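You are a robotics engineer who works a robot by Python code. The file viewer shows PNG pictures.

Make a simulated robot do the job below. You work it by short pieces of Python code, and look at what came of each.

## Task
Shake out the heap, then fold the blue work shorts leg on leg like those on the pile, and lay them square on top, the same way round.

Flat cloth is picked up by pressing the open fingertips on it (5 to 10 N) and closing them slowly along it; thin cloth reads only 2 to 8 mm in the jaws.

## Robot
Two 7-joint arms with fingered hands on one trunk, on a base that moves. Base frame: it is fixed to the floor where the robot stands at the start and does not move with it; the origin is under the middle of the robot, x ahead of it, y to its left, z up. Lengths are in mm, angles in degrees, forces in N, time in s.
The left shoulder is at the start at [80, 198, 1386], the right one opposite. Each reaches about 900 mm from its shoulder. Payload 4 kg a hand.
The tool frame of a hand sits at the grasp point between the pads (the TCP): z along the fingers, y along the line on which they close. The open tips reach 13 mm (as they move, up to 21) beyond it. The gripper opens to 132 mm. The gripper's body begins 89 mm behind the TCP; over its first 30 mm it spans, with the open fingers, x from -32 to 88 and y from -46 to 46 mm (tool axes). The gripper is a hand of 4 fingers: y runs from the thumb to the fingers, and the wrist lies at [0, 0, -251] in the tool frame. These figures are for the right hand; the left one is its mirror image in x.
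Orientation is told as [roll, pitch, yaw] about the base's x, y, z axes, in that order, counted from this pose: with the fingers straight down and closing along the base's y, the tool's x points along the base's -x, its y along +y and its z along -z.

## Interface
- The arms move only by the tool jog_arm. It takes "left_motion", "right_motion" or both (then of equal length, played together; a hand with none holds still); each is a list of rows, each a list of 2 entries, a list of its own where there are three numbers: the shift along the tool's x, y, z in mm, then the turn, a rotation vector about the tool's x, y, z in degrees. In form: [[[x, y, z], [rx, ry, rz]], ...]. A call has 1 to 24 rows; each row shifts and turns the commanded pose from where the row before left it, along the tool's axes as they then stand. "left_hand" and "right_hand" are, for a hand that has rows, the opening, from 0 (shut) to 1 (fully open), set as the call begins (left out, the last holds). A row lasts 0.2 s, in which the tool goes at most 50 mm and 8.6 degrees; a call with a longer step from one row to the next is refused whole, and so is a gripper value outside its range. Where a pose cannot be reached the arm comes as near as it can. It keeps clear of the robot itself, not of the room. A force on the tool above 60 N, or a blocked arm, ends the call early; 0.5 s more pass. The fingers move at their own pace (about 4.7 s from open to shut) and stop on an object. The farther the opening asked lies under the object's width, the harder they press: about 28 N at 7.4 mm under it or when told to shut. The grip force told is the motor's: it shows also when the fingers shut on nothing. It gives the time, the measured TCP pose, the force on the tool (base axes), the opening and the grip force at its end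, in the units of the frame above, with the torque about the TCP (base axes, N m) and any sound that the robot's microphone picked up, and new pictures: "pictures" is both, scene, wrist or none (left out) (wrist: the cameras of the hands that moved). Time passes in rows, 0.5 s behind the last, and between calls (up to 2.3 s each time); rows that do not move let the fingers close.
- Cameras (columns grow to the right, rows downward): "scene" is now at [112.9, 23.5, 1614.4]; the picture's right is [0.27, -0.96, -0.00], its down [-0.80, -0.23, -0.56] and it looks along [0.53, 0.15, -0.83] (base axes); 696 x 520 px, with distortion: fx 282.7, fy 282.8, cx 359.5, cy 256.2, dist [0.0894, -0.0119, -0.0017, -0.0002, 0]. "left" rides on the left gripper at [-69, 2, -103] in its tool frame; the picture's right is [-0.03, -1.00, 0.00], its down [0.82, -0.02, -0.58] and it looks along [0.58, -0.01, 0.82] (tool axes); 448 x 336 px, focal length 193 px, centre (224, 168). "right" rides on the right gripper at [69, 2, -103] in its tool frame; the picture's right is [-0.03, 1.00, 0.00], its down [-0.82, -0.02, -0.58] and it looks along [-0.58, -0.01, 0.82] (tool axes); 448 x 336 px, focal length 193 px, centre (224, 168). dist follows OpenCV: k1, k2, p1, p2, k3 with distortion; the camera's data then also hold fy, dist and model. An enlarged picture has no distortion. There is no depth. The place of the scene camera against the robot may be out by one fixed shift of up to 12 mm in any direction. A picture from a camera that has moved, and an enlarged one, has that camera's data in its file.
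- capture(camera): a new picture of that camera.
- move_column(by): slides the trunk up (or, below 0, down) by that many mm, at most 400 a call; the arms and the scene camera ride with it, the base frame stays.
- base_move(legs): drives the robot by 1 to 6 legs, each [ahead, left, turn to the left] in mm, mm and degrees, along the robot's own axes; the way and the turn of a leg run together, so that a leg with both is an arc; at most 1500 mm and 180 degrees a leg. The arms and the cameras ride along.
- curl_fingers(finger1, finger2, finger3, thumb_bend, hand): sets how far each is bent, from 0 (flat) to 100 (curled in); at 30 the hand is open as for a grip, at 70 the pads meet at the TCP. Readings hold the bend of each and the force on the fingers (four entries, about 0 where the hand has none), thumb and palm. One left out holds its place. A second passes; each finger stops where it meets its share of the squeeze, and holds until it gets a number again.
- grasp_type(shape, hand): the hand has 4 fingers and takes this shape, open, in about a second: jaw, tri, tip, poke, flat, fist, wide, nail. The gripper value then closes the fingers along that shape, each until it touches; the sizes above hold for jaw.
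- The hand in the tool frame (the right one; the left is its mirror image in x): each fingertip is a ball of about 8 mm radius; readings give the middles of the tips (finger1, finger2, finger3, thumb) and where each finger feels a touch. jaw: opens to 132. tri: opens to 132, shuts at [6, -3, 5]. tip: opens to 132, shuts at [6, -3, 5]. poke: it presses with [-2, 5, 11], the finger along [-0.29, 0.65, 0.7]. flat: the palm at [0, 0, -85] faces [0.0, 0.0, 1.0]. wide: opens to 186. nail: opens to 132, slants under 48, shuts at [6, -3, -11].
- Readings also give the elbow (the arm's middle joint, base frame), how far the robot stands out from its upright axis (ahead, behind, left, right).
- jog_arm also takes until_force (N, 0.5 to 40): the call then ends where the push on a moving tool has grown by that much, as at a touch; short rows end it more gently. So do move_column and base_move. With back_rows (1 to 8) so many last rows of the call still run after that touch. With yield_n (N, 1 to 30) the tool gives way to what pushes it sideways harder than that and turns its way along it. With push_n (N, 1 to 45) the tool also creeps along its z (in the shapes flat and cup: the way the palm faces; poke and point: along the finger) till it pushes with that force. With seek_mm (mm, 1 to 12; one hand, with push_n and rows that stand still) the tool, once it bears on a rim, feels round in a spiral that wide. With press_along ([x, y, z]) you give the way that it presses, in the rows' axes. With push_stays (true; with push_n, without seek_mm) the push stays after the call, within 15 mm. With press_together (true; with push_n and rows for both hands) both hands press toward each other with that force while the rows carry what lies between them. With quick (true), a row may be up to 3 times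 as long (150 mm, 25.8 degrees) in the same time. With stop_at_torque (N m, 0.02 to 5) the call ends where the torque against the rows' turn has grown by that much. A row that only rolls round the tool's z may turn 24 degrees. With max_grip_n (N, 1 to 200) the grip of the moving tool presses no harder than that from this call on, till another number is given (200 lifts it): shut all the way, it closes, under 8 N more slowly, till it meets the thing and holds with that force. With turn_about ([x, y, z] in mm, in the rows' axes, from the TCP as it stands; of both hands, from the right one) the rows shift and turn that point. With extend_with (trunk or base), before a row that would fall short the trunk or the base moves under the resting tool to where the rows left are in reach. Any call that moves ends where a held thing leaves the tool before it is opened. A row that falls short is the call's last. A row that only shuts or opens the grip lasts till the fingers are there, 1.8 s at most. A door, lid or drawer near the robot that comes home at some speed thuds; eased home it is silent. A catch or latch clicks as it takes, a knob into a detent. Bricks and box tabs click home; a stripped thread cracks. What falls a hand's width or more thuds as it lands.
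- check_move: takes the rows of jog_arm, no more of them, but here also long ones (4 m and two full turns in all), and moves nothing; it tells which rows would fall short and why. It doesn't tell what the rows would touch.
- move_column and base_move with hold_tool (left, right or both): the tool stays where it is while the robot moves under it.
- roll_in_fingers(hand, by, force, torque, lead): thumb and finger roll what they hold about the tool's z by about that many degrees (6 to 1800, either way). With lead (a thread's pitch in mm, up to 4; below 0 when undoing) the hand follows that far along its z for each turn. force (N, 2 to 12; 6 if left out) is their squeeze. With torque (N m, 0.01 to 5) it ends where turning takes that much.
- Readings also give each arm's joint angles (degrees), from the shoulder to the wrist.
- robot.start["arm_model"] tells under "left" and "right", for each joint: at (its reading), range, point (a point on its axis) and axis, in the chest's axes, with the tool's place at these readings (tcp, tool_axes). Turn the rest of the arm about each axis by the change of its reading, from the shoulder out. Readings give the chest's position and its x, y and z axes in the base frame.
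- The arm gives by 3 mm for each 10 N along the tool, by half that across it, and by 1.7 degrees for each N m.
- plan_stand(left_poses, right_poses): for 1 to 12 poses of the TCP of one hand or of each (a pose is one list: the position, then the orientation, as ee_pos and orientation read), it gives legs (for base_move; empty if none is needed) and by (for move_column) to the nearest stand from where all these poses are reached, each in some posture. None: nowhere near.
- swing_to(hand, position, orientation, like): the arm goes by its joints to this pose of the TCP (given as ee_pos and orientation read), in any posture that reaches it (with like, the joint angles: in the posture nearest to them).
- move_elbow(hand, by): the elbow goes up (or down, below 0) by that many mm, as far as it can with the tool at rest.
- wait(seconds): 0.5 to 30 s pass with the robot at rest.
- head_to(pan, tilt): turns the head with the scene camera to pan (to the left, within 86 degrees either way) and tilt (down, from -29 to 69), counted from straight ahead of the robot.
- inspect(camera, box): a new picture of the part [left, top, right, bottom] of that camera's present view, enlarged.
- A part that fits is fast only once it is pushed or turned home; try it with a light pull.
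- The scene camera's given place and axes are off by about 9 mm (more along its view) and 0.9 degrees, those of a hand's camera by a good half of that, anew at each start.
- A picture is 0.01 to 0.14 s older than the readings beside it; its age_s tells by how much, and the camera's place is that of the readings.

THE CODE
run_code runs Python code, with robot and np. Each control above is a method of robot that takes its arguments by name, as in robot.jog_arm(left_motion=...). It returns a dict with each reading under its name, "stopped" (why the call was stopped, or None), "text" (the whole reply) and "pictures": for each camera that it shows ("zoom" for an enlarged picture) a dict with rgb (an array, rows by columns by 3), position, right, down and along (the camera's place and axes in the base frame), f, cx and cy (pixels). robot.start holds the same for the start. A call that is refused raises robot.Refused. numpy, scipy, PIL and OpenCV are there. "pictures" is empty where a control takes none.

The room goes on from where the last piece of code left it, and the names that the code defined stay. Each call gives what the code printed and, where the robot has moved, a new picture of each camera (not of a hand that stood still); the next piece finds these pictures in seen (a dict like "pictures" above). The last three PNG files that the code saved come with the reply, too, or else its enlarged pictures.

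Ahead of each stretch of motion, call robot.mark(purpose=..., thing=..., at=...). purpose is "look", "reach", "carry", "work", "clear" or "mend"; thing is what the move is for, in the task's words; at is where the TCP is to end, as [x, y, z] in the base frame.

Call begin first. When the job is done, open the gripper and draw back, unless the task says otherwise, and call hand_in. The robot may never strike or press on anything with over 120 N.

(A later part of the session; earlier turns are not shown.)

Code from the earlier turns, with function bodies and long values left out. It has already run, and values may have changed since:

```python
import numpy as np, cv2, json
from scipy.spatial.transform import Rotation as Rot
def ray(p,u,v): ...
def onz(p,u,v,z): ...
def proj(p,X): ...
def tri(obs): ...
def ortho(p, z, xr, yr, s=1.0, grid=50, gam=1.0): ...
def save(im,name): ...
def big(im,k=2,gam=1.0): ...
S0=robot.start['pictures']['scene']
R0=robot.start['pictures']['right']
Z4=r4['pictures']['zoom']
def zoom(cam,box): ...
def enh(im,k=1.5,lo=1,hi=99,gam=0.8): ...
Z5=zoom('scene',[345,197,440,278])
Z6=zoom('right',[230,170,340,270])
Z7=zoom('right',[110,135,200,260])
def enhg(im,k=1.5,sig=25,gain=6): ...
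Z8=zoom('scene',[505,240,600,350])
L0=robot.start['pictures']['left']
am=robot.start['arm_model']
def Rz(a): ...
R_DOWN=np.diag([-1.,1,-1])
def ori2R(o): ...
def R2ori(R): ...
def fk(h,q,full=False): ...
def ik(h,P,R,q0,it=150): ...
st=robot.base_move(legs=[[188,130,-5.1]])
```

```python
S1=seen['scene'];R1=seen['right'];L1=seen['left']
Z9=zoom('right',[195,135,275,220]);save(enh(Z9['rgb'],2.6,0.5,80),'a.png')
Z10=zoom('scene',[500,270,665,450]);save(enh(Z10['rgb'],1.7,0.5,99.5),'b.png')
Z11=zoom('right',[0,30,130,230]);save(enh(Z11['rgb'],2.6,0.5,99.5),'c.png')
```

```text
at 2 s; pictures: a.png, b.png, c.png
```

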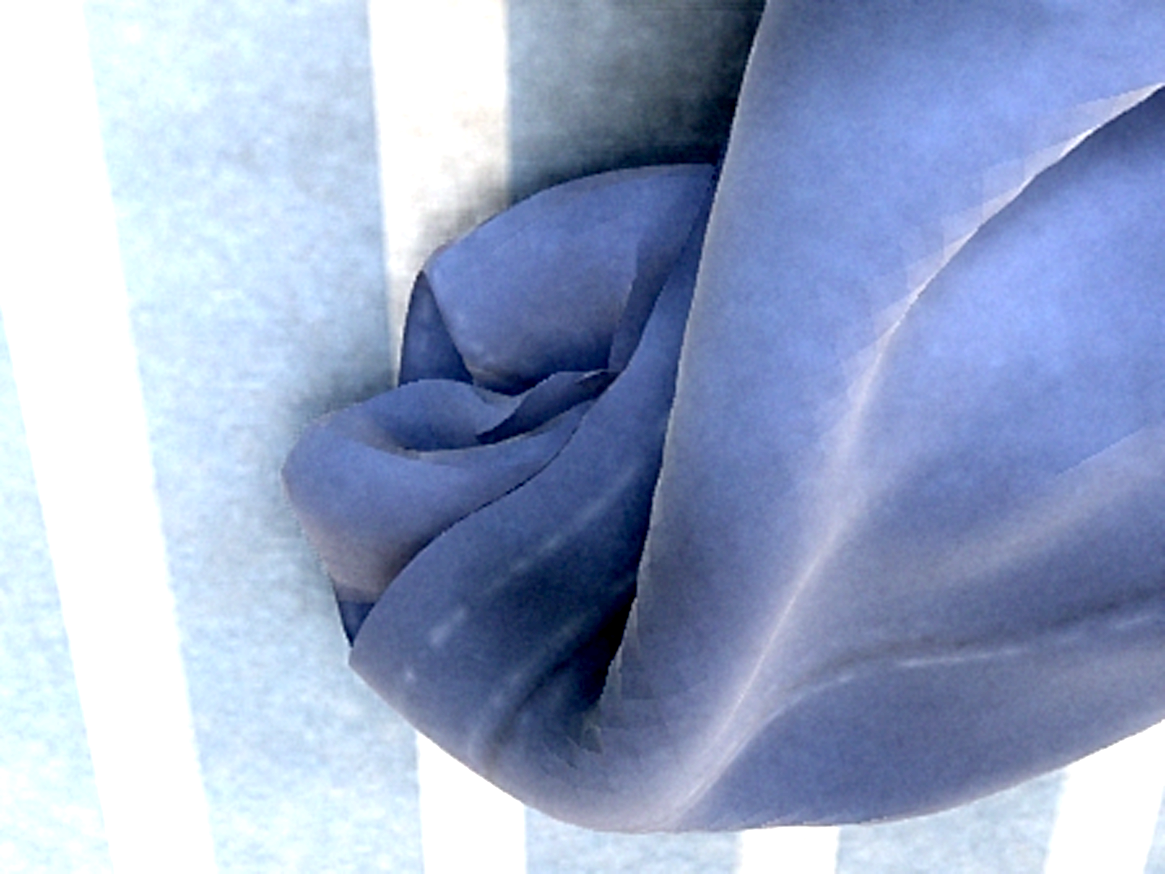

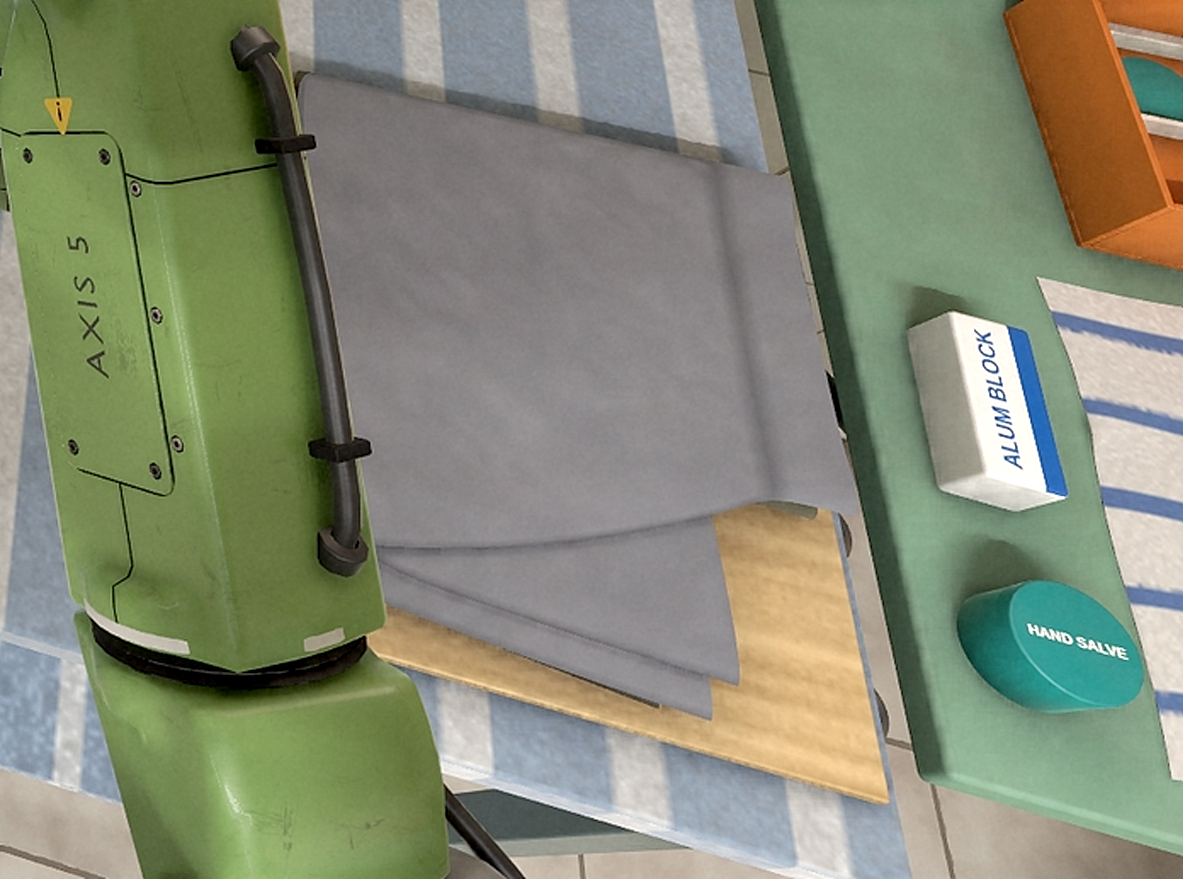

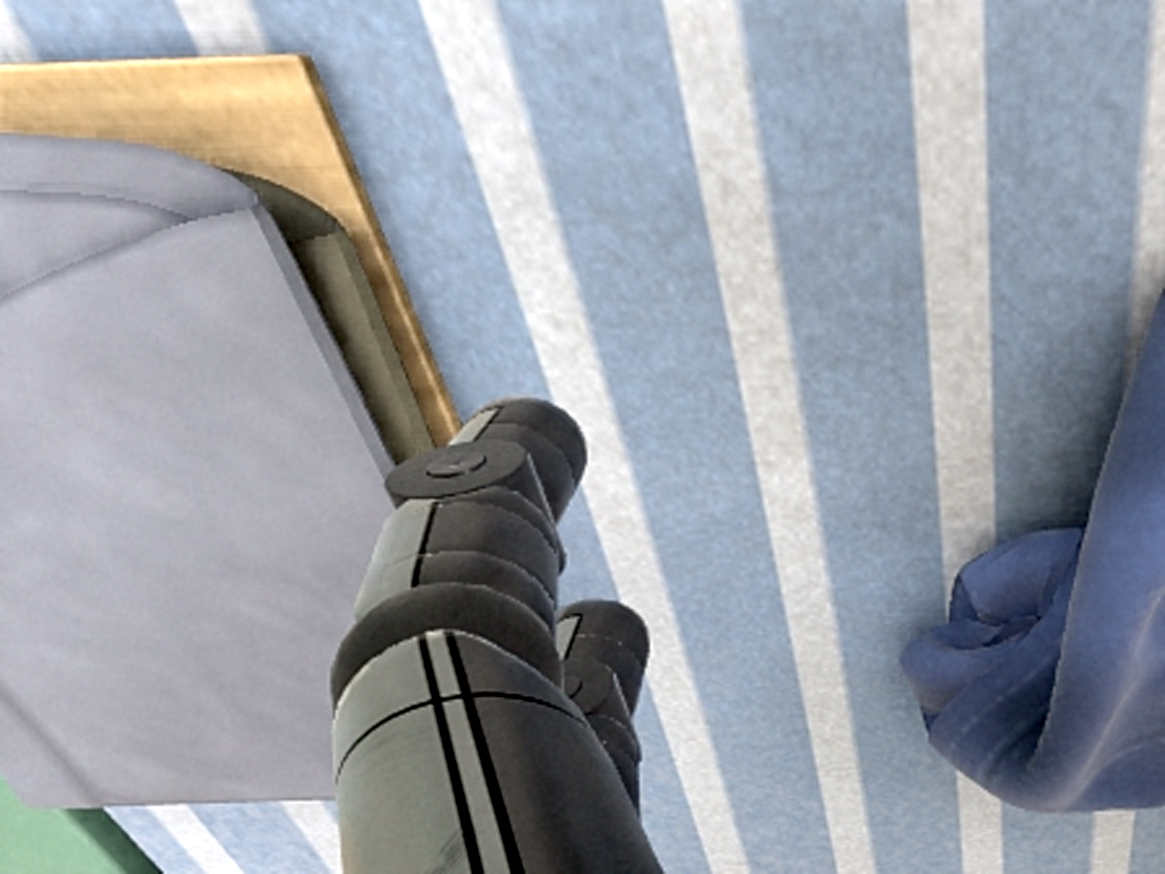

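```python
k=2.6
for n,a,b in [('A',(200,650),(350,660)),('tip',(292,430),(422,272)),('in',(298,483),(472,382)),('lump',(172,545),(283,475))]:
    print(n,tri([(Z6,a[0]/2.5,a[1]/2.5),(Z9,b[0]/k,b[1]/k)]))
print('board',tri([(Z7,600/2.5,60/2.5),(Z11,303/k,56/k)]))
print('olive',tri([(Z7,595/2.5,238/2.5),(Z11,338/k,230/k)]))
print('grey',tri([(Z7,535/2.5,238/2.5),(Z11,258/k,203/k)]))
print('grey waist near',tri([(Z4,693/1.5,430/1.5),(Z10,858/1.7,514/1.7)]))
print('grey waist far',tri([(Z4,680/1.5,160/1.5),(Z10,790/1.7,178/1.7)]))
print('board r',tri([(Z4,684/1.5,676/1.5),(Z10,888/1.7,802/1.7)]))
print('hem',tri([(Z4,555/1.5,560/1.5),(Z10,740/1.7,684/1.7)]))
print('table corner',tri([(S0,590,381),(S1,654,463)]),tri([(S0,187,238),(S1,161,311)]))
a=ortho(S1,825,(400,900),(-600,-150),1.8,50,0.8);b=ortho(R1,825,(400,900),(-600,-150),1.8,50,0.8)
save(np.hstack([a,b]),'a.png')
Z12=zoom('right',[200,70,355,225]);save(enh(Z12['rgb'],2.6,0.5,80),'b.png')
Z13=zoom('scene',[350,240,450,345]);save(enh(Z13['rgb'],1.7,0.5,90),'c.png')
```

```text
A (array([789.22598588, -26.90924742, 844.68242501]), [0.4758332249626481, 0.4758332249627576])
tip (array([707.30355231,  -0.84813771, 825.30021334]), [1.3998386648941685, 1.3998386648940473])
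in (array([739.42352355,   4.42313469, 819.26743434]), [0.5182768358836721, 0.5182768358837081])
lump (array([747.37565631, -35.29933297, 834.75347398]), [0.38791425043334704, 0.3879142504334589])
board (array([ 488.67186369, -189.67965221,  814.0635721 ]), [1.1531341097168448, 1.15313410971684])
olive (array([ 538.7644969 , -196.73676661,  830.58839529]), [0.05009841277922816, 0.05009841277917728])
grey (array([ 526.32722785, -206.42231624,  846.95577851]), [0.2630453114095878, 0.2630453114097153])
grey waist near (array([ 592.60672652, -493.05420046,  848.94178722]), [0.5020826400734444, 0.5020826400734762])
grey waist far (array([ 782.49187013, -513.54212088,  845.03323282]), [0.7075154561498627, 0.7075154561498235])
board r (array([ 468.35930657, -494.74252149,  813.46766898]), [0.26764039028259634, 0.26764039028239817])
hem (array([ 502.74498291, -422.43600131,  837.05543947]), [0.13720509974504894, 0.13720509974515058])
table corner (array([ 430.0391215 , -503.47902966,  793.13355648]), [0.23874615569920513, 0.23874615569904808]) (array([534.6746026 , 762.57462619, 814.97377586]), [1.103199459892668, 1.1031994598927581])
at 2 s; pictures: a.png, b.png, c.png
```

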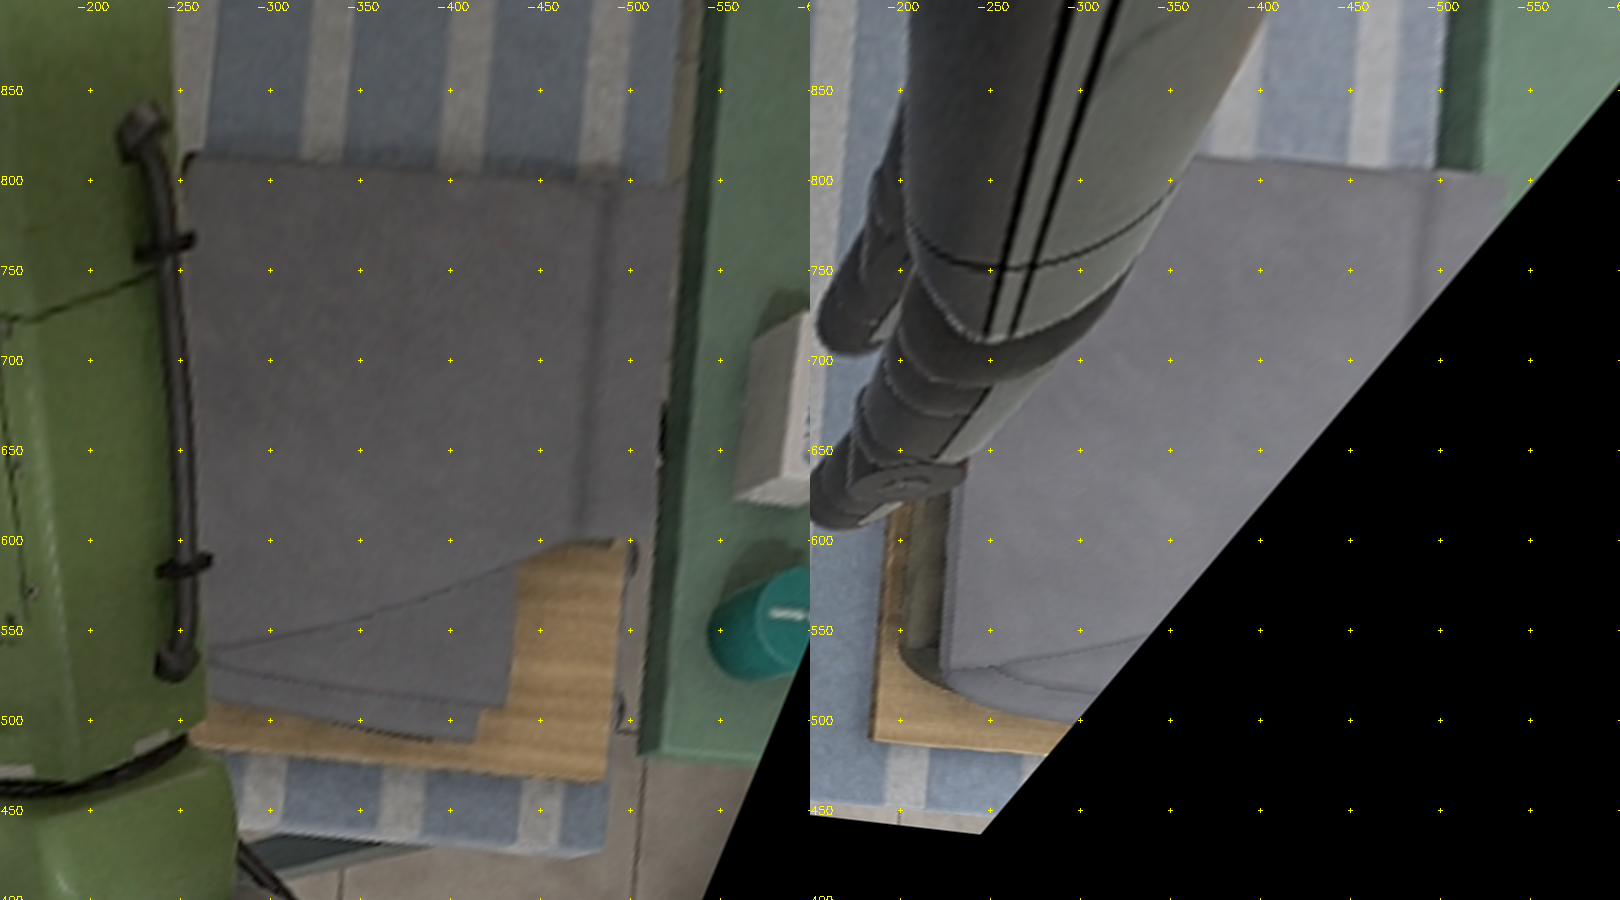

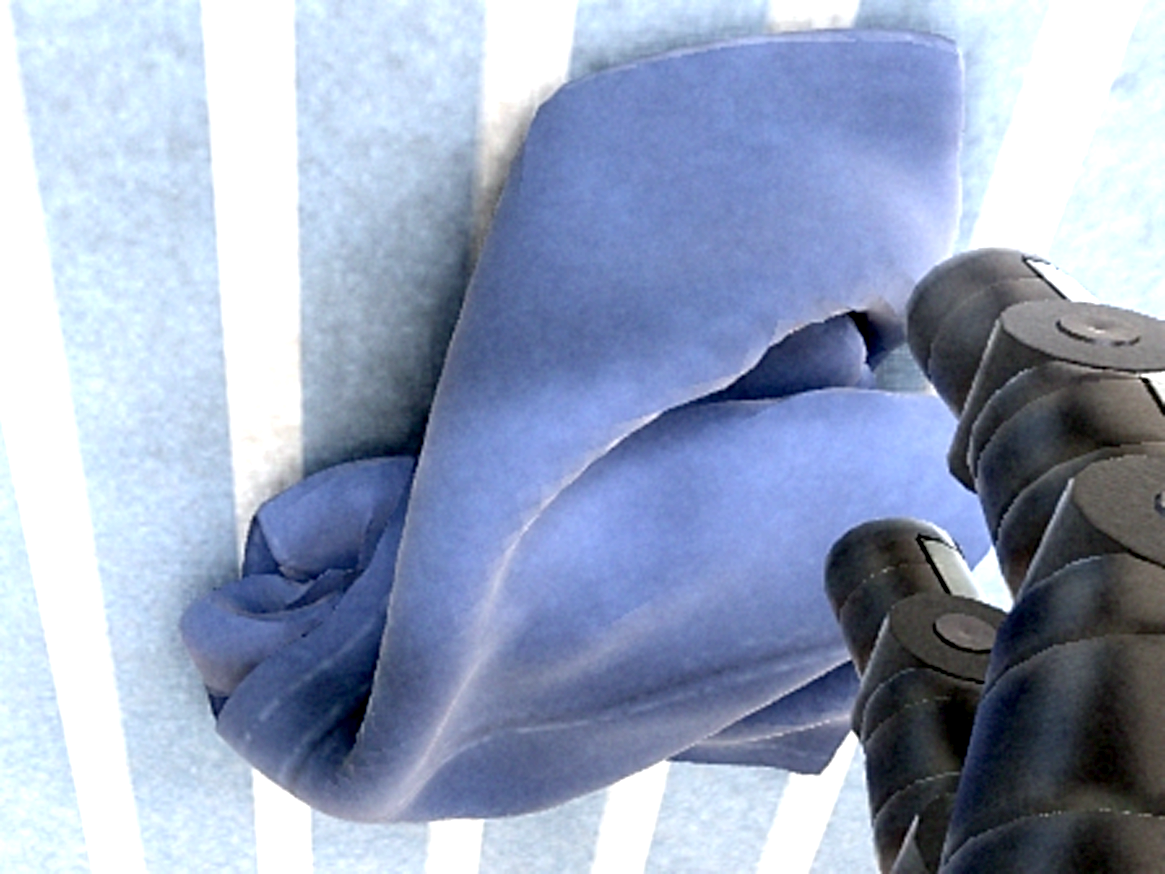

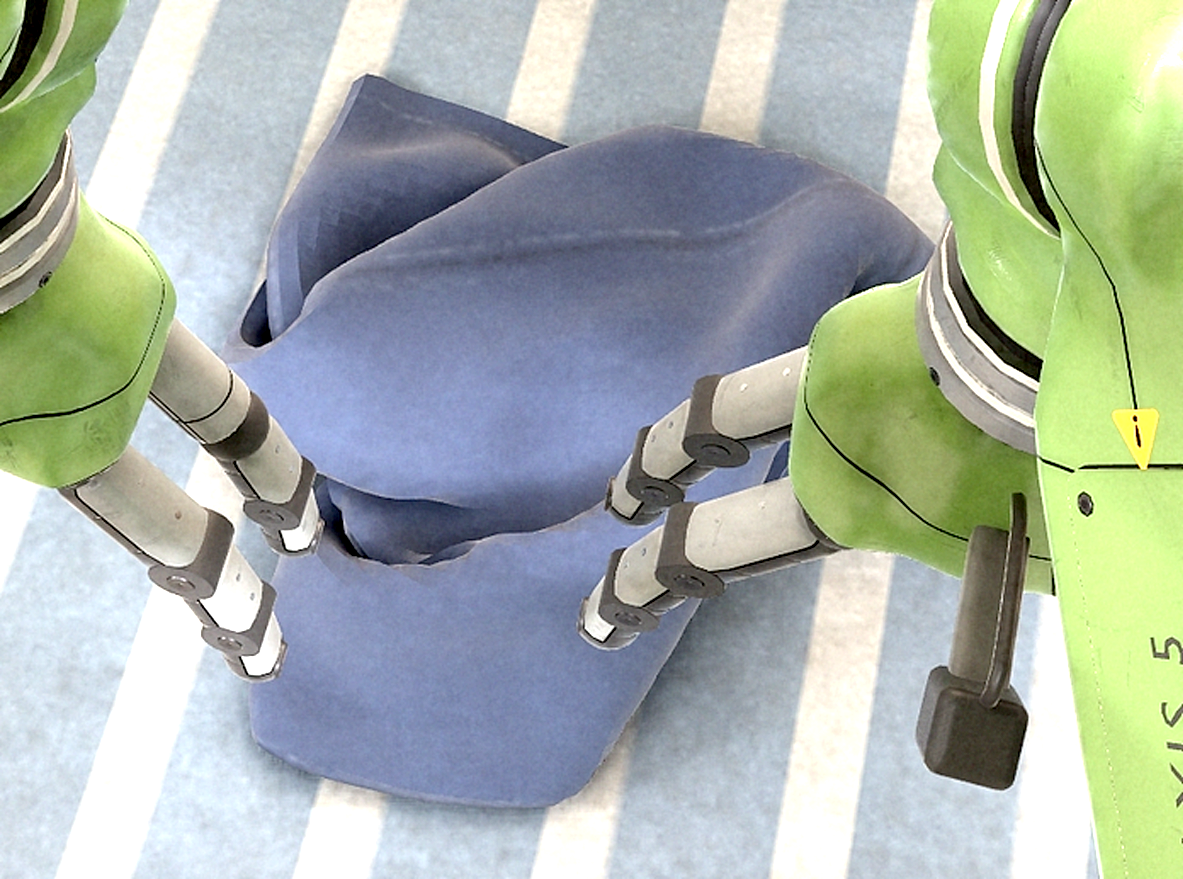

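```python
from scipy.spatial.transform import Slerp
from scipy.interpolate import PchipInterpolator
def pose(h,s=None):
    s=s or st
    return np.array(s[h+'_ee_pos'],float),ori2R(s[h+'_orientation'])
def rel(P0,R0,P1,R1):
    return [[float(v) for v in R0.T@(P1-P0)],[float(v) for v in np.degrees(Rot.from_matrix(R0.T@R1).as_rotvec())]]
def curve(wps):
    # wps: list of (P,R); returns function of t in [0,len-1]
    t=np.arange(len(wps));P=np.array([w[0] for w in wps],float)
    sl=Slerp(t,Rot.from_matrix(np.array([w[1] for w in wps])))
    if len(wps)>2: f=PchipInterpolator(t,P)
    else: f=lambda x:P[0]+np.outer(x,P[1]-P[0])
    return lambda x:(f(x),sl(x))
def plan(paths,step=40,ang=7.5,n=None,ease=True):
    # paths: {hand:[(P,R),...]} same number of waypoints; start pose is added
    cs={h:curve([pose(h)]+list(w)) for h,w in paths.items()}
    m=len(list(paths.values())[0]);x=np.linspace(0,m,400*m+1);cost=np.zeros(len(x)-1)
    for h,c in cs.items():
        P,R=c(x)
        cost=np.maximum(cost,np.maximum(np.linalg.norm(np.diff(P,axis=0),axis=1)/step,np.degrees((R[:-1].inv()*R[1:]).magnitude())/ang))
    s=np.r_[0,np.cumsum(cost+1e-9)]
    N=n or int(np.ceil(s[-1]+(1 if ease else 0)))
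    w=np.ones(N)
    if ease and N>=3: w[0]=w[-1]=0.5
    xs=np.interp(np.r_[0,np.cumsum(w)]/w.sum()*s[-1],s,x)
    out={}
    for h,c in cs.items():
        P,R=c(np.clip(xs,0,m));R=R.as_matrix()
        out[h+'_motion']=[rel(P[i],R[i],P[i+1],R[i+1]) for i in range(N)]
    return out
def brief(s):
    print('t',s['time'],'stopped',s['stopped'],'chest z',s['chest position'][2],'base',s['robot x, y, heading'])
    for h in('left','right'):
        print(h,s[h+'_ee_pos'],s[h+'_orientation'],'F',s[h+'_ft_force'],'w',s[h+'_gripper_width'],'grip',s[h+'_finger_force'],s[h+'_finger forces'],'q',s[h+'_joint angles'])
    extra=[l for l in s['text'].split('\n') if not any(l.startswith(k) for k in('left_','right_','time','trunk','robot x','stands','chest','head'))]
    if extra: print(extra)
def go(paths,step=40,ang=7.5,n=None,ease=True,**kw):
    global st
    rows=plan(paths,step,ang,n,ease);N=len(list(rows.values())[0])
    for i in range(0,N,24):
        st=robot.jog_arm(**{k:v[i:i+24] for k,v in rows.items()},**kw)
        if st['stopped']:break
    brief(st);return st
def chk(paths,step=150,ang=25):
    rows=plan(paths,step,ang,None,False)
    r=robot.check_move(**rows);print(r['text']);return r
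def RZY(z,y):
    z=np.array(z,float);z/=np.linalg.norm(z);y=np.array(y,float);y=y-z*(y@z);y/=np.linalg.norm(y)
    return np.stack([np.cross(y,z),y,z],1)
A=np.array([789.,-27,845])
print(tri([(Z6,300/2.5,745/2.5),(Z9,485/2.6,772/2.6)]),tri([(Z6,380/2.5,778/2.5),(Z9,660/2.6,828/2.6)]),tri([(Z6,255/2.5,655/2.5),(Z9,410/2.6,677/2.6)]),tri([(Z6,275/2.5,628/2.5),(Z9,440/2.6,632/2.6)]))
d=np.array([0.5,0.866,0]);Rg=RZY(np.array([0,0,-1])+0.25*d,[-0.866,0.5,0])
Pg=A+d*18+np.array([0,0,-8])
pre=Pg-Rg[:,2]*85
print(R2ori(Rg),pre)
chk({'right':[(pre,Rg),(Pg,Rg)]})
```

```text
(array([792.53721307,   1.04022975, 875.14271854]), [0.8426914578257466, 0.8426914578255684]) (array([825.66850241,  31.98504743, 866.04534163]), [1.8511285385174376, 1.851128538517405]) (array([787.79201836, -11.99580341, 849.86972623]), [3.3280904631113457, 3.328090463111479]) (array([781.59278297,  -5.2396372 , 844.26505853]), [3.0747652043636395, 3.0747652043635907])
[-6.36110936e-15 -1.40359469e+01  5.99992722e+01] [787.6922226  -29.26507046 919.46221923]
every row is in reach
right fingertips at the last pose, as now bent (base frame): [[724.0, 10.0, 829.0], [741.0, 41.0, 838.0], [869.0, -33.0, 839.0], [852.0, -64.0, 830.0]]
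at 2 s; pictures: scene
```

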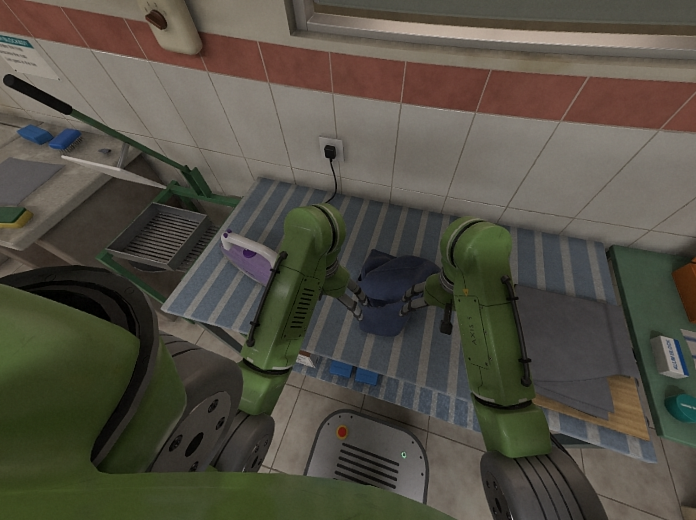

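```python
d=np.array([0.42,0.907,0]);Rg=RZY(np.array([0,0,-1])+0.42*d,[-0.907,0.42,0])
Pg=A+d*20+np.array([0,0,-2])
pre=Pg-Rg[:,2]*85
robot.mark(purpose='reach',thing='blue work shorts (waistband)',at=Pg.tolist())
go({'right':[(pre,Rg)]},right_hand=0.42)
R2=robot.capture(camera='right')['pictures']['right']
Z14=zoom('right',[130,90,320,260]);save(enh(Z14['rgb'],2.6,0.5,85),'a.png')
```

```text
t 5.7 stopped None chest z 1384.3 base [191.6, 118.4, -5.1]
left [554.3, 260.6, 1040.1] [-0.1, 0.2, -5.1] F [1.4, 1.0, -1.2] w 131.8 grip 0.1 [0.0, 0.0, 0.0, 0.0, 0.0, 0.0] q [-5.4, -61.0, 96.2, 81.7, 109.9, 159.6, -154.8]
right [781.8, -39.8, 922.9] [0.0, -22.8, 65.0] F [-0.4, -0.2, -1.3] w 55.2 grip 0.1 [0.1, 0.0, 0.0, 0.0, 0.0, 0.0] q [0.2, 11.9, 33.9, 56.0, 163.7, 114.3, -15.1]
["right joints allow a turn about the tool's z of: [180.0, -150.0]"]
at 6 s; pictures: scene, right, a.png
```

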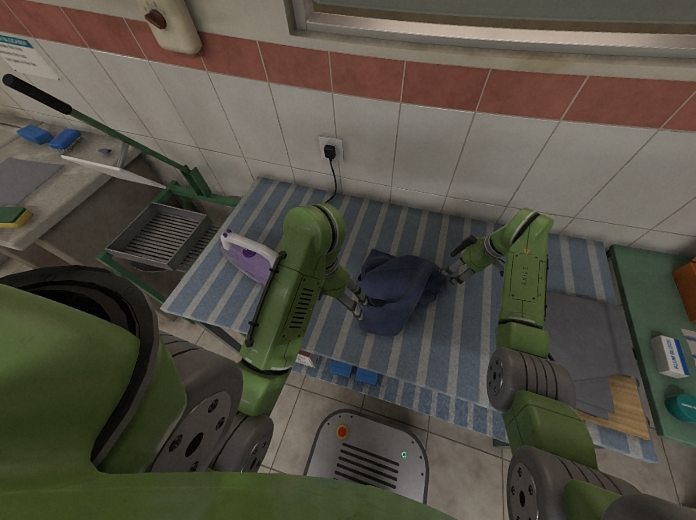

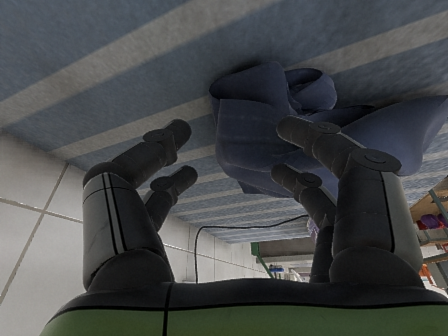

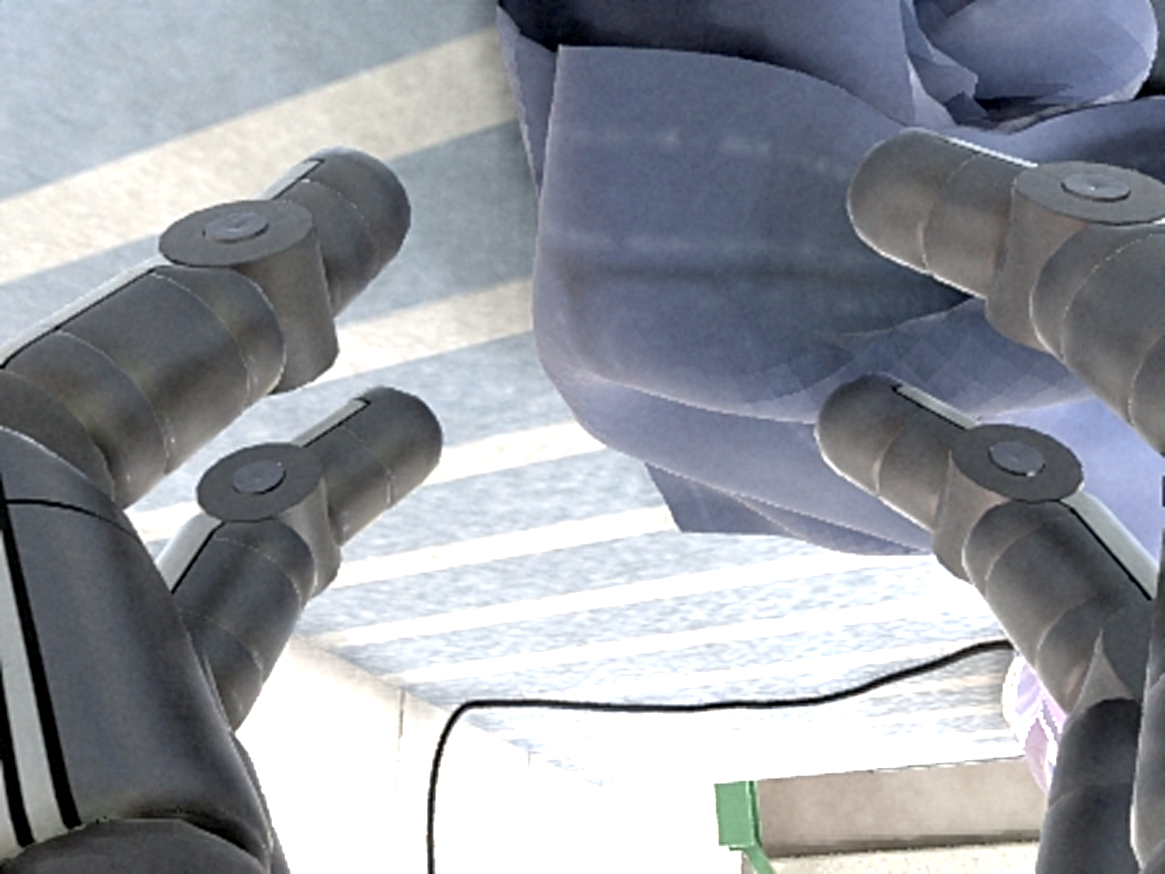

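```python
Z15=zoom('right',[195,50,345,135]);save(enh(Z15['rgb'],2.8,0.5,90),'a.png')
print(tri([(Z6,200/2.5,650/2.5),(Z9,350/2.6,660/2.6),(Z14,560/2.6,46/2.6)]))
print(tri([(Z9,350/2.6,660/2.6),(Z14,560/2.6,46/2.6)]))
print(tri([(Z9,485/2.6,772/2.6),(Z14,545/2.6,275/2.6)]))
print(tri([(Z9,440/2.6,632/2.6),(Z14,745/2.6,148/2.6)]))
print('B',tri([(Z12,822/2.6,773/2.6),(Z14,682/2.6,531/2.6)]))
```

```text
(array([790.90893478, -27.38095716, 842.78389481]), [1.0684431288345269, 0.47771466739035257, 1.0911267741909494])
(array([790.85931099, -27.9393971 , 842.61327589]), [0.6305337263609152, 0.6305337263606499])
(array([ 8.06901178e+02, -2.11803067e-01,  8.65878552e+02]), [2.49153062425724, 2.491530624257563])
(array([765.71362481,  -6.21465309, 861.64484417]), [1.8043638903036892, 1.8043638903035428])
B (array([861.46830192, 216.15921109, 825.26488191]), [0.9301937739942007, 0.9301937739940992])
at 6 s; pictures: a.png
```

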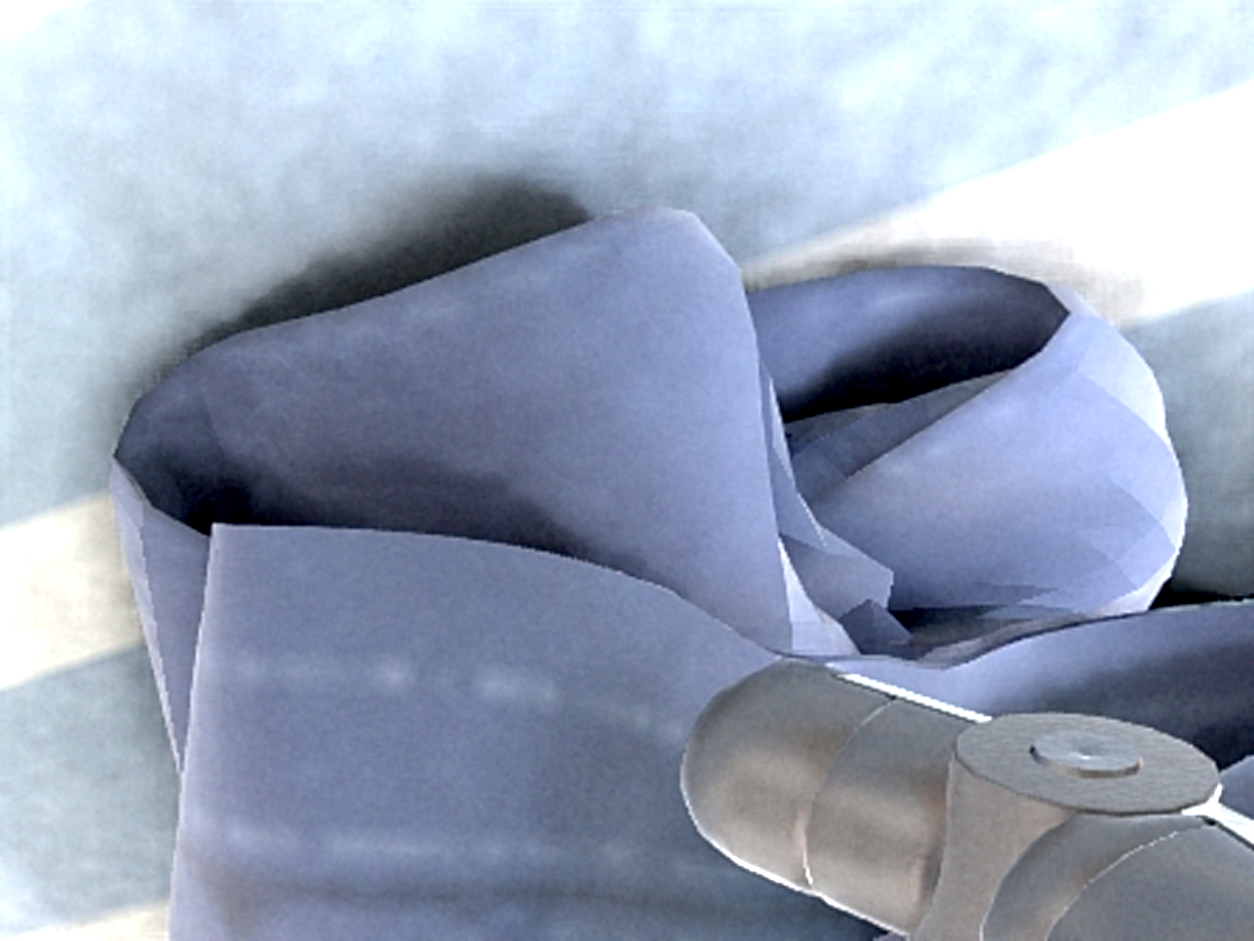

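```python
Pg=np.array([800.,-7,842])
robot.mark(purpose='reach',thing='blue work shorts (waistband)',at=Pg.tolist())
go({'right':[(Pg,Rg)]},step=25,right_hand=0.36)
Ra=robot.capture(camera='right')['pictures']['right']
ZERO=[[0,0,0],[0,0,0]]
st=robot.jog_arm(right_motion=[ZERO]*2,right_hand=0.0);brief(st)
Rb=robot.capture(camera='right')['pictures']['right']
save(np.hstack([big(Ra['rgb'],1.6,0.6),big(Rb['rgb'],1.6,0.6)]),'a.png')
```

```text
t 6.8 stopped None chest z 1384.6 base [191.6, 118.4, -5.1]
left [553.7, 260.7, 1040.3] [-0.1, 0.1, -5.0] F [1.5, 0.6, -1.0] w 131.8 grip 0.0 [0.0, 0.0, 0.1, 0.0, 0.0, 0.1] q [-5.4, -61.2, 96.2, 81.8, 110.1, 159.3, -154.5]
right [787.2, -28.7, 897.1] [-0.1, -22.9, 65.0] F [1.1, 0.5, -0.4] w 45.9 grip 0.2 [0.0, 0.1, 0.1, 0.0, 0.0, 0.1] q [-1.2, 26.0, 2.1, 73.7, 163.9, 113.5, -13.5]
['right hand out of reach, approached as far as the arm can: row 2 (row 2: joint 5 at its end (1 is at the shoulder); short by 5.0 mm and 0.0 degrees)', "right joints allow a turn about the tool's z of: [180.0, -150.0]"]
t 9.1 stopped None chest z 1384.6 base [191.6, 118.4, -5.1]
left [554.2, 260.6, 1040.1] [-0.1, 0.2, -5.1] F [1.2, 0.9, -0.7] w 131.8 grip 0.0 [0.0, 0.0, 0.1, 0.0, 0.0, 0.0] q [-5.4, -61.1, 96.2, 81.7, 110.1, 159.3, -154.5]
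right [787.4, -29.0, 896.7] [0.0, -22.8, 65.0] F [0.5, 1.1, -0.4] w 0.0 grip 3.4 [0.0, 0.0, 0.0, 0.0, 0.0, 0.0] q [-1.2, 26.0, 2.2, 73.6, 163.9, 113.5, -13.5]
["right joints allow a turn about the tool's z of: [180.0, -150.0]"]
at 9 s; pictures: scene, right, a.png
```

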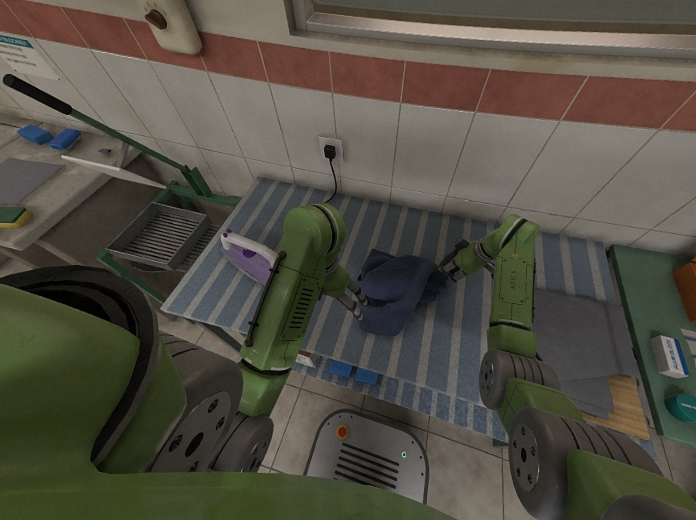

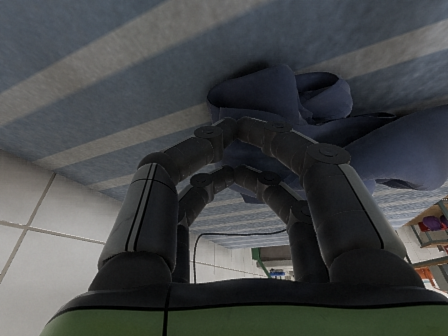

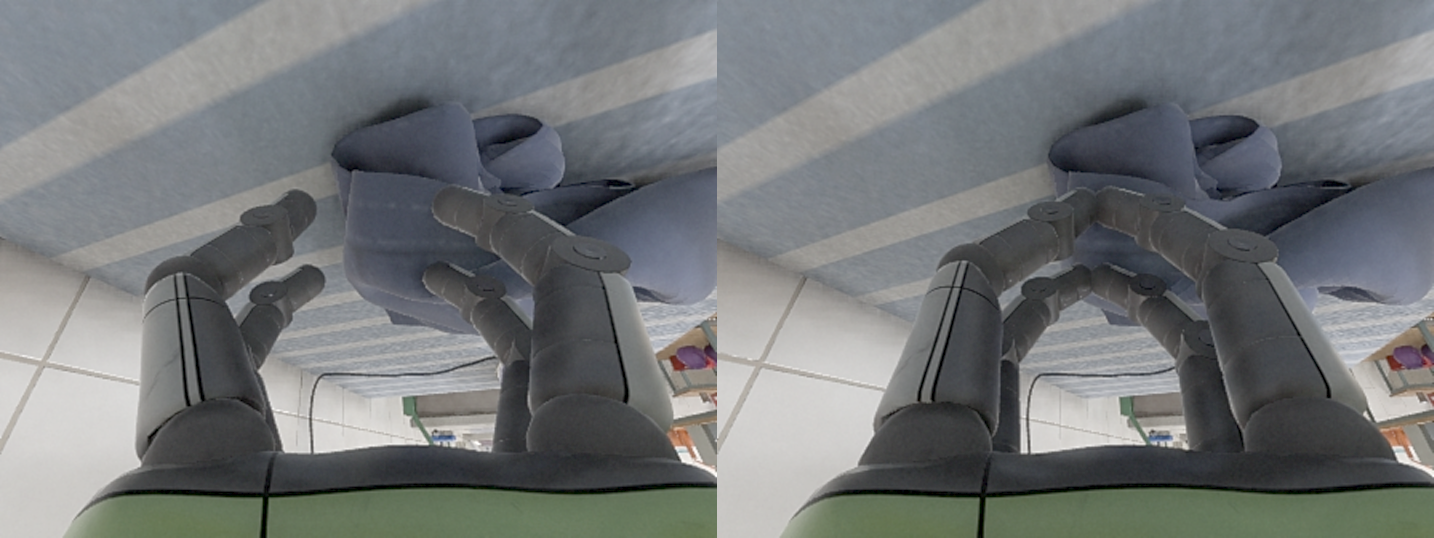

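```python
def chest(s=None):
    s=s or st
    return np.array(s['chest position'],float),np.array(s['chest axes'],float).T
def tochest(P,R,dz=0,s=None):
    c,C=chest(s);c=c+[0,0,dz];return C.T@(P-c),C.T@R
c,C=chest();print(C)
p,r=fk('right',st['right_joint angles']);print(c+C@p, c+C.T@p,st['right_ee_pos'])
def margin(h,q):
    lim=np.array(am[h]['range']);return np.minimum(q-lim[:,0],lim[:,1]-q)
rng=np.random.default_rng(0)
def sols(h,P,R,n=24):
    lim=np.array(am[h]['range']);out={}
    for i in range(n):
        q0=np.array([0,-20,60,60,rng.uniform(-150,150),rng.uniform(-150,150),rng.uniform(-150,150)])+np.r_[rng.normal(0,20,4),0,0,0]
        q,e=ik(h,P,R,np.clip(q0,lim[:,0],lim[:,1]),80)
        if e<1:
            key=int(np.sign(q[5]));m=margin(h,q)[[0,4,5,6]].min()
            if key not in out or m>out[key][0]: out[key]=(round(m),q.round().astype(int).tolist())
    return out
```

```text
[[ 9.961e-01  8.790e-02  1.900e-03]
 [-8.790e-02  9.961e-01 -1.000e-04]
 [-1.900e-03  0.000e+00  1.000e+00]]
[786.93475056 -28.8597496  897.7193791 ] [805.62305037  77.24566833 900.02352824] [787.4, -29.0, 896.7]
at 9 s; pictures: none, as the robot has not moved
```

```python
for dz in (0,-60,-120,-200):
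    print(dz,sols('right',*tochest(Pg,Rg,dz)))
# chest-frame poses
tests={'hang down':([480,-120,-50],RZY([0.3,0,-1],[1,0,0.3])),
'hang fwd/in':([520,-120,50],RZY([0.7,0.5,-0.5],[0.7,-0.7,0])),
'hang in':([480,-180,0],RZY([0.2,0.8,-0.6],[1,0,0])),
'hang in -y':([480,-180,0],RZY([0.2,0.8,-0.6],[-1,0,0])),
'lay':([380,-190,-400],RZY([0.6,0.5,-0.6],[0.7,0,0.7])),
'lay far':([720,-190,-80],RZY([0.7,0.4,-0.6],[0.7,0,0.7])),
}
for k_,(P,R) in tests.items(): print(k_,R[:,0].round(2),sols('right',np.array(P,float),R))
```

```text
0 {-1: (44, [-4, 34, -8, 64, 51, -98, -128])}
-60 {1: (0, [-4, 33, -6, 75, 164, 112, -11]), -1: (52, [-4, 31, -3, 73, 57, -112, -118])}
-120 {1: (7, [-4, 31, 1, 79, 157, 126, -15]), -1: (53, [-4, 11, 51, 39, 57, -111, -118])}
-200 {1: (19, [-4, 30, 13, 79, 145, 144, -24]), -1: (53, [-4, 10, 80, 11, 57, -111, -118])}
hang down [-0.  1.  0.] {}
hang fwd/in [0.36 0.36 0.86] {-1: (20, [10, 1, 95, 71, 99, -144, 133]), 1: (2, [10, 5, 90, 75, 162, 148, -163])}
hang in [0.  0.6 0.8] {}
hang in -y [-0.  -0.6 -0.8] {}
lay [-0.36  0.86  0.36] {-1: (63, [39, -66, 66, 95, 83, -101, -21]), 1: (4, [39, -66, 66, 95, -160, 101, 96])}
lay far [-0.28  0.92  0.28] {-1: (65, [11, 19, 86, 22, 62, -99, 19])}
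at 9 s; pictures: none, as the robot has not moved
```

```python
robot.mark(purpose='mend',thing='blue work shorts (waistband)',at=(Pg-Rg[:,2]*140).tolist())
P,R=pose('right')
go({'right':[(P-R[:,2]*95,R)]},right_hand=0.36)
pre=Pg-Rg[:,2]*130
s_=sols('right',*tochest(pre,Rg));print(s_)
try:
    st=robot.swing_to(hand='right',position=pre.tolist(),orientation=R2ori(Rg).tolist(),like=s_[-1][1]);brief(st)
except robot.Refused as e: print('refused',e)
chk({'right':[(Pg,Rg)]})
```

```text
t 10.4 stopped None chest z 1384.6 base [191.6, 118.4, -5.1]
left [554.3, 260.5, 1040.1] [-0.1, 0.2, -5.1] F [1.3, 0.9, -0.6] w 131.8 grip 0.1 [0.1, 0.0, 0.0, 0.1, 0.0, 0.0] q [-5.4, -61.0, 96.2, 81.6, 110.1, 159.3, -154.5]
right [771.4, -62.5, 984.3] [-0.1, -22.9, 65.0] F [-0.6, -0.5, -2.0] w 48.0 grip 0.1 [0.1, 0.0, 0.0, 0.1, 0.0, 0.0] q [3.0, 22.4, 12.2, 82.1, 150.2, 138.4, -26.9]
["right joints allow a turn about the tool's z of: [200.0, -140.0]"]
{1: (9, [2, 23, 10, 79, 155, 131, -22]), -1: (49, [2, 5, 57, 40, 60, -115, -121])}
t 15.8 stopped None chest z 1380.7 base [191.6, 118.4, -5.1]
left [554.0, 260.6, 1040.2] [-0.1, 0.1, -5.1] F [3.0, 1.4, 0.1] w 131.8 grip 0.0 [0.0, 0.0, 0.0, 0.0, 0.0, 0.0] q [-5.4, -60.6, 96.2, 82.0, 107.5, 162.2, -157.2]
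right [778.9, -53.1, 961.2] [0.0, -22.8, 65.3] F [0.6, 1.9, -0.2] w 48.0 grip 0.1 [0.1, 0.0, 0.0, 0.0, 0.0, 0.0] q [1.8, 4.5, 58.6, 38.2, 59.7, -114.6, -121.3]
every row is in reach
right fingertips at the last pose, as now bent (base frame): [[765.0, -6.0, 831.0], [779.0, 24.0, 845.0], [837.0, -3.0, 845.0], [823.0, -34.0, 831.0]]
at 16 s; pictures: scene, right
```

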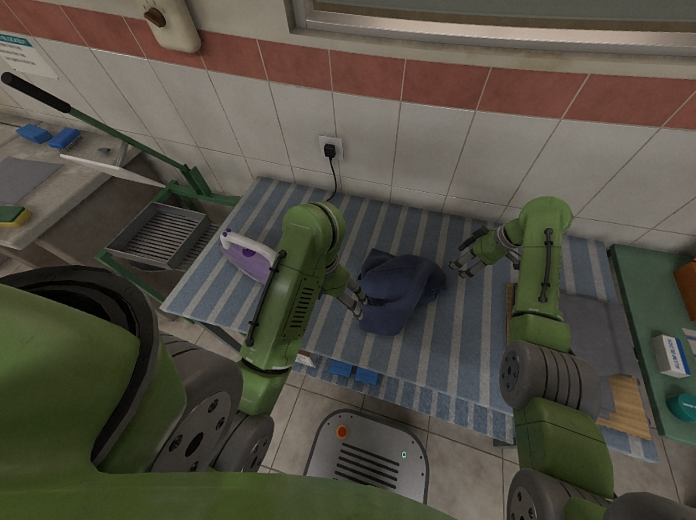

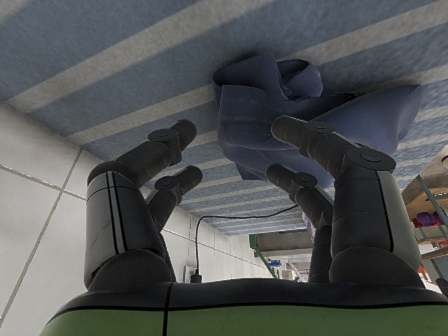

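```python
print(proj(seen['right'],[791,-28,843]))
robot.mark(purpose='reach',thing='blue work shorts (waistband)',at=Pg.tolist())
go({'right':[(Pg,Rg)]},step=28,right_hand=0.3)
Ra=robot.capture(camera='right')['pictures']['right']
def near(h,P,tol=4): return np.linalg.norm(pose(h)[0]-P)<tol
save(big(Ra['rgb'],2.5,0.6),'a.png')
```

```text
[[223.33545923  86.23951708]]
t 17.6 stopped None chest z 1380.9 base [191.6, 118.3, -5.2]
left [553.0, 260.2, 1040.2] [0.0, 0.1, -5.1] F [2.6, 1.2, 0.1] w 131.8 grip 0.1 [0.0, 0.0, 0.0, 0.1, 0.1, 0.1] q [-5.4, -60.5, 96.1, 81.9, 107.5, 162.2, -157.2]
right [800.8, -7.6, 846.2] [0.2, -22.8, 65.0] F [-0.4, -3.1, 6.3] w 39.1 grip 0.0 [0.0, 0.1, 0.1, 0.0, 0.1, 0.1] q [-3.7, 17.7, 34.6, 31.5, 48.1, -89.9, -133.8]
["right joints allow a turn about the tool's z of: [310.0, -40.0]"]
at 18 s; pictures: scene, right, a.png
```

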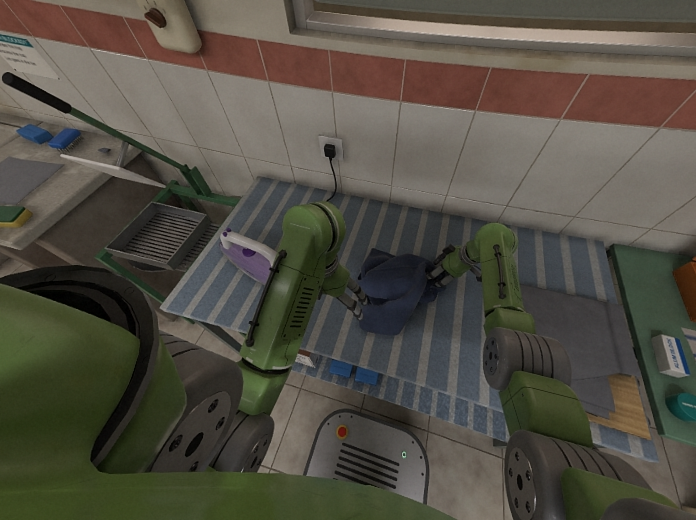

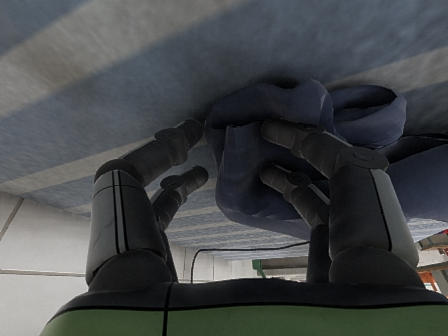

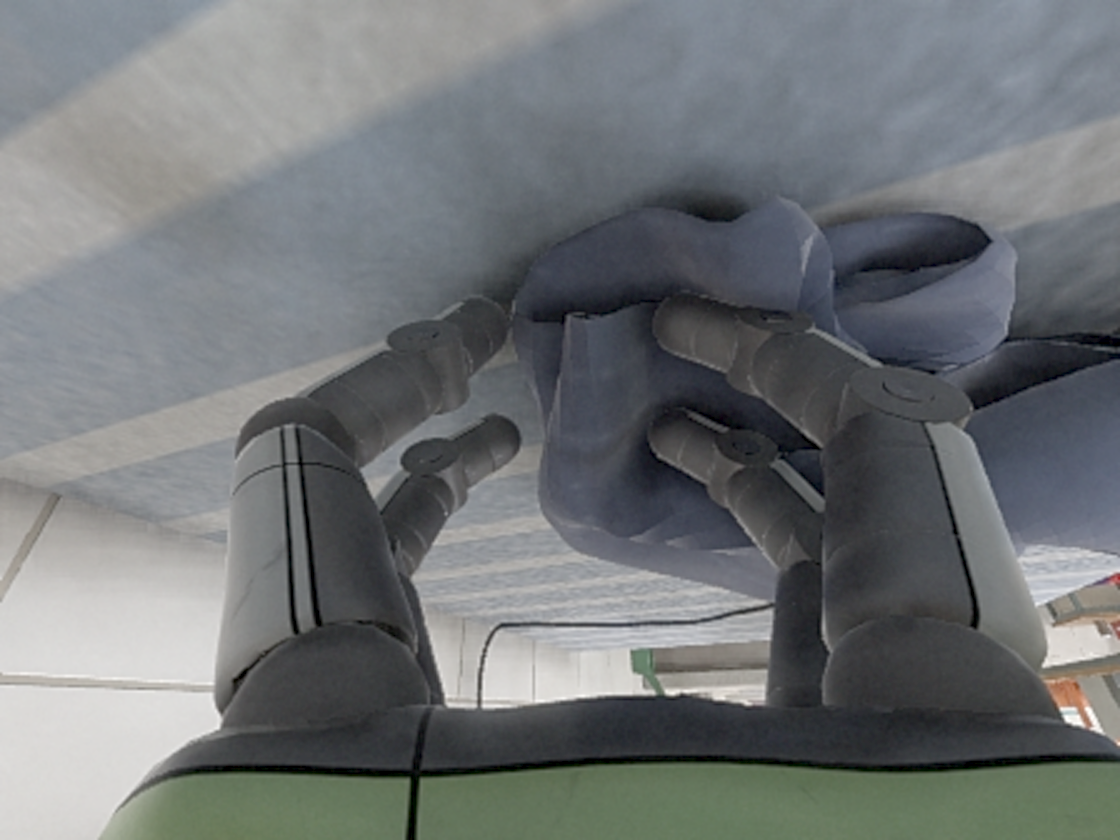

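```python
st=robot.jog_arm(right_motion=[ZERO]*2,right_hand=0.0);brief(st)
Rb=robot.capture(camera='right')['pictures']['right']
save(big(Rb['rgb'],2.5,0.6),'a.png')
print(st['right_fingertips'])
```

```text
t 20.2 stopped None chest z 1380.8 base [191.6, 118.4, -5.1]
left [554.0, 260.8, 1040.2] [-0.1, 0.1, -5.1] F [2.3, 0.9, 0.2] w 131.8 grip 0.0 [0.1, 0.0, 0.0, 0.0, 0.1, 0.0] q [-5.4, -60.6, 96.2, 81.9, 107.5, 162.2, -157.2]
right [801.3, -5.7, 844.5] [0.0, -22.9, 65.0] F [-1.1, -0.1, 4.0] w 0.0 grip 27.9 [0.0, 0.0, 0.0, 0.1, 0.0, 0.0] q [-3.9, 17.3, 34.7, 31.8, 48.0, -89.5, -133.9]
["right joints allow a turn about the tool's z of: [310.0, -40.0]"]
[[18.4, 10.2, 3.8], [-18.4, 9.7, 6.5], [-18.2, -8.1, 6.1], [17.9, -4.3, 5.2]]
at 20 s; pictures: scene, right, a.png
```

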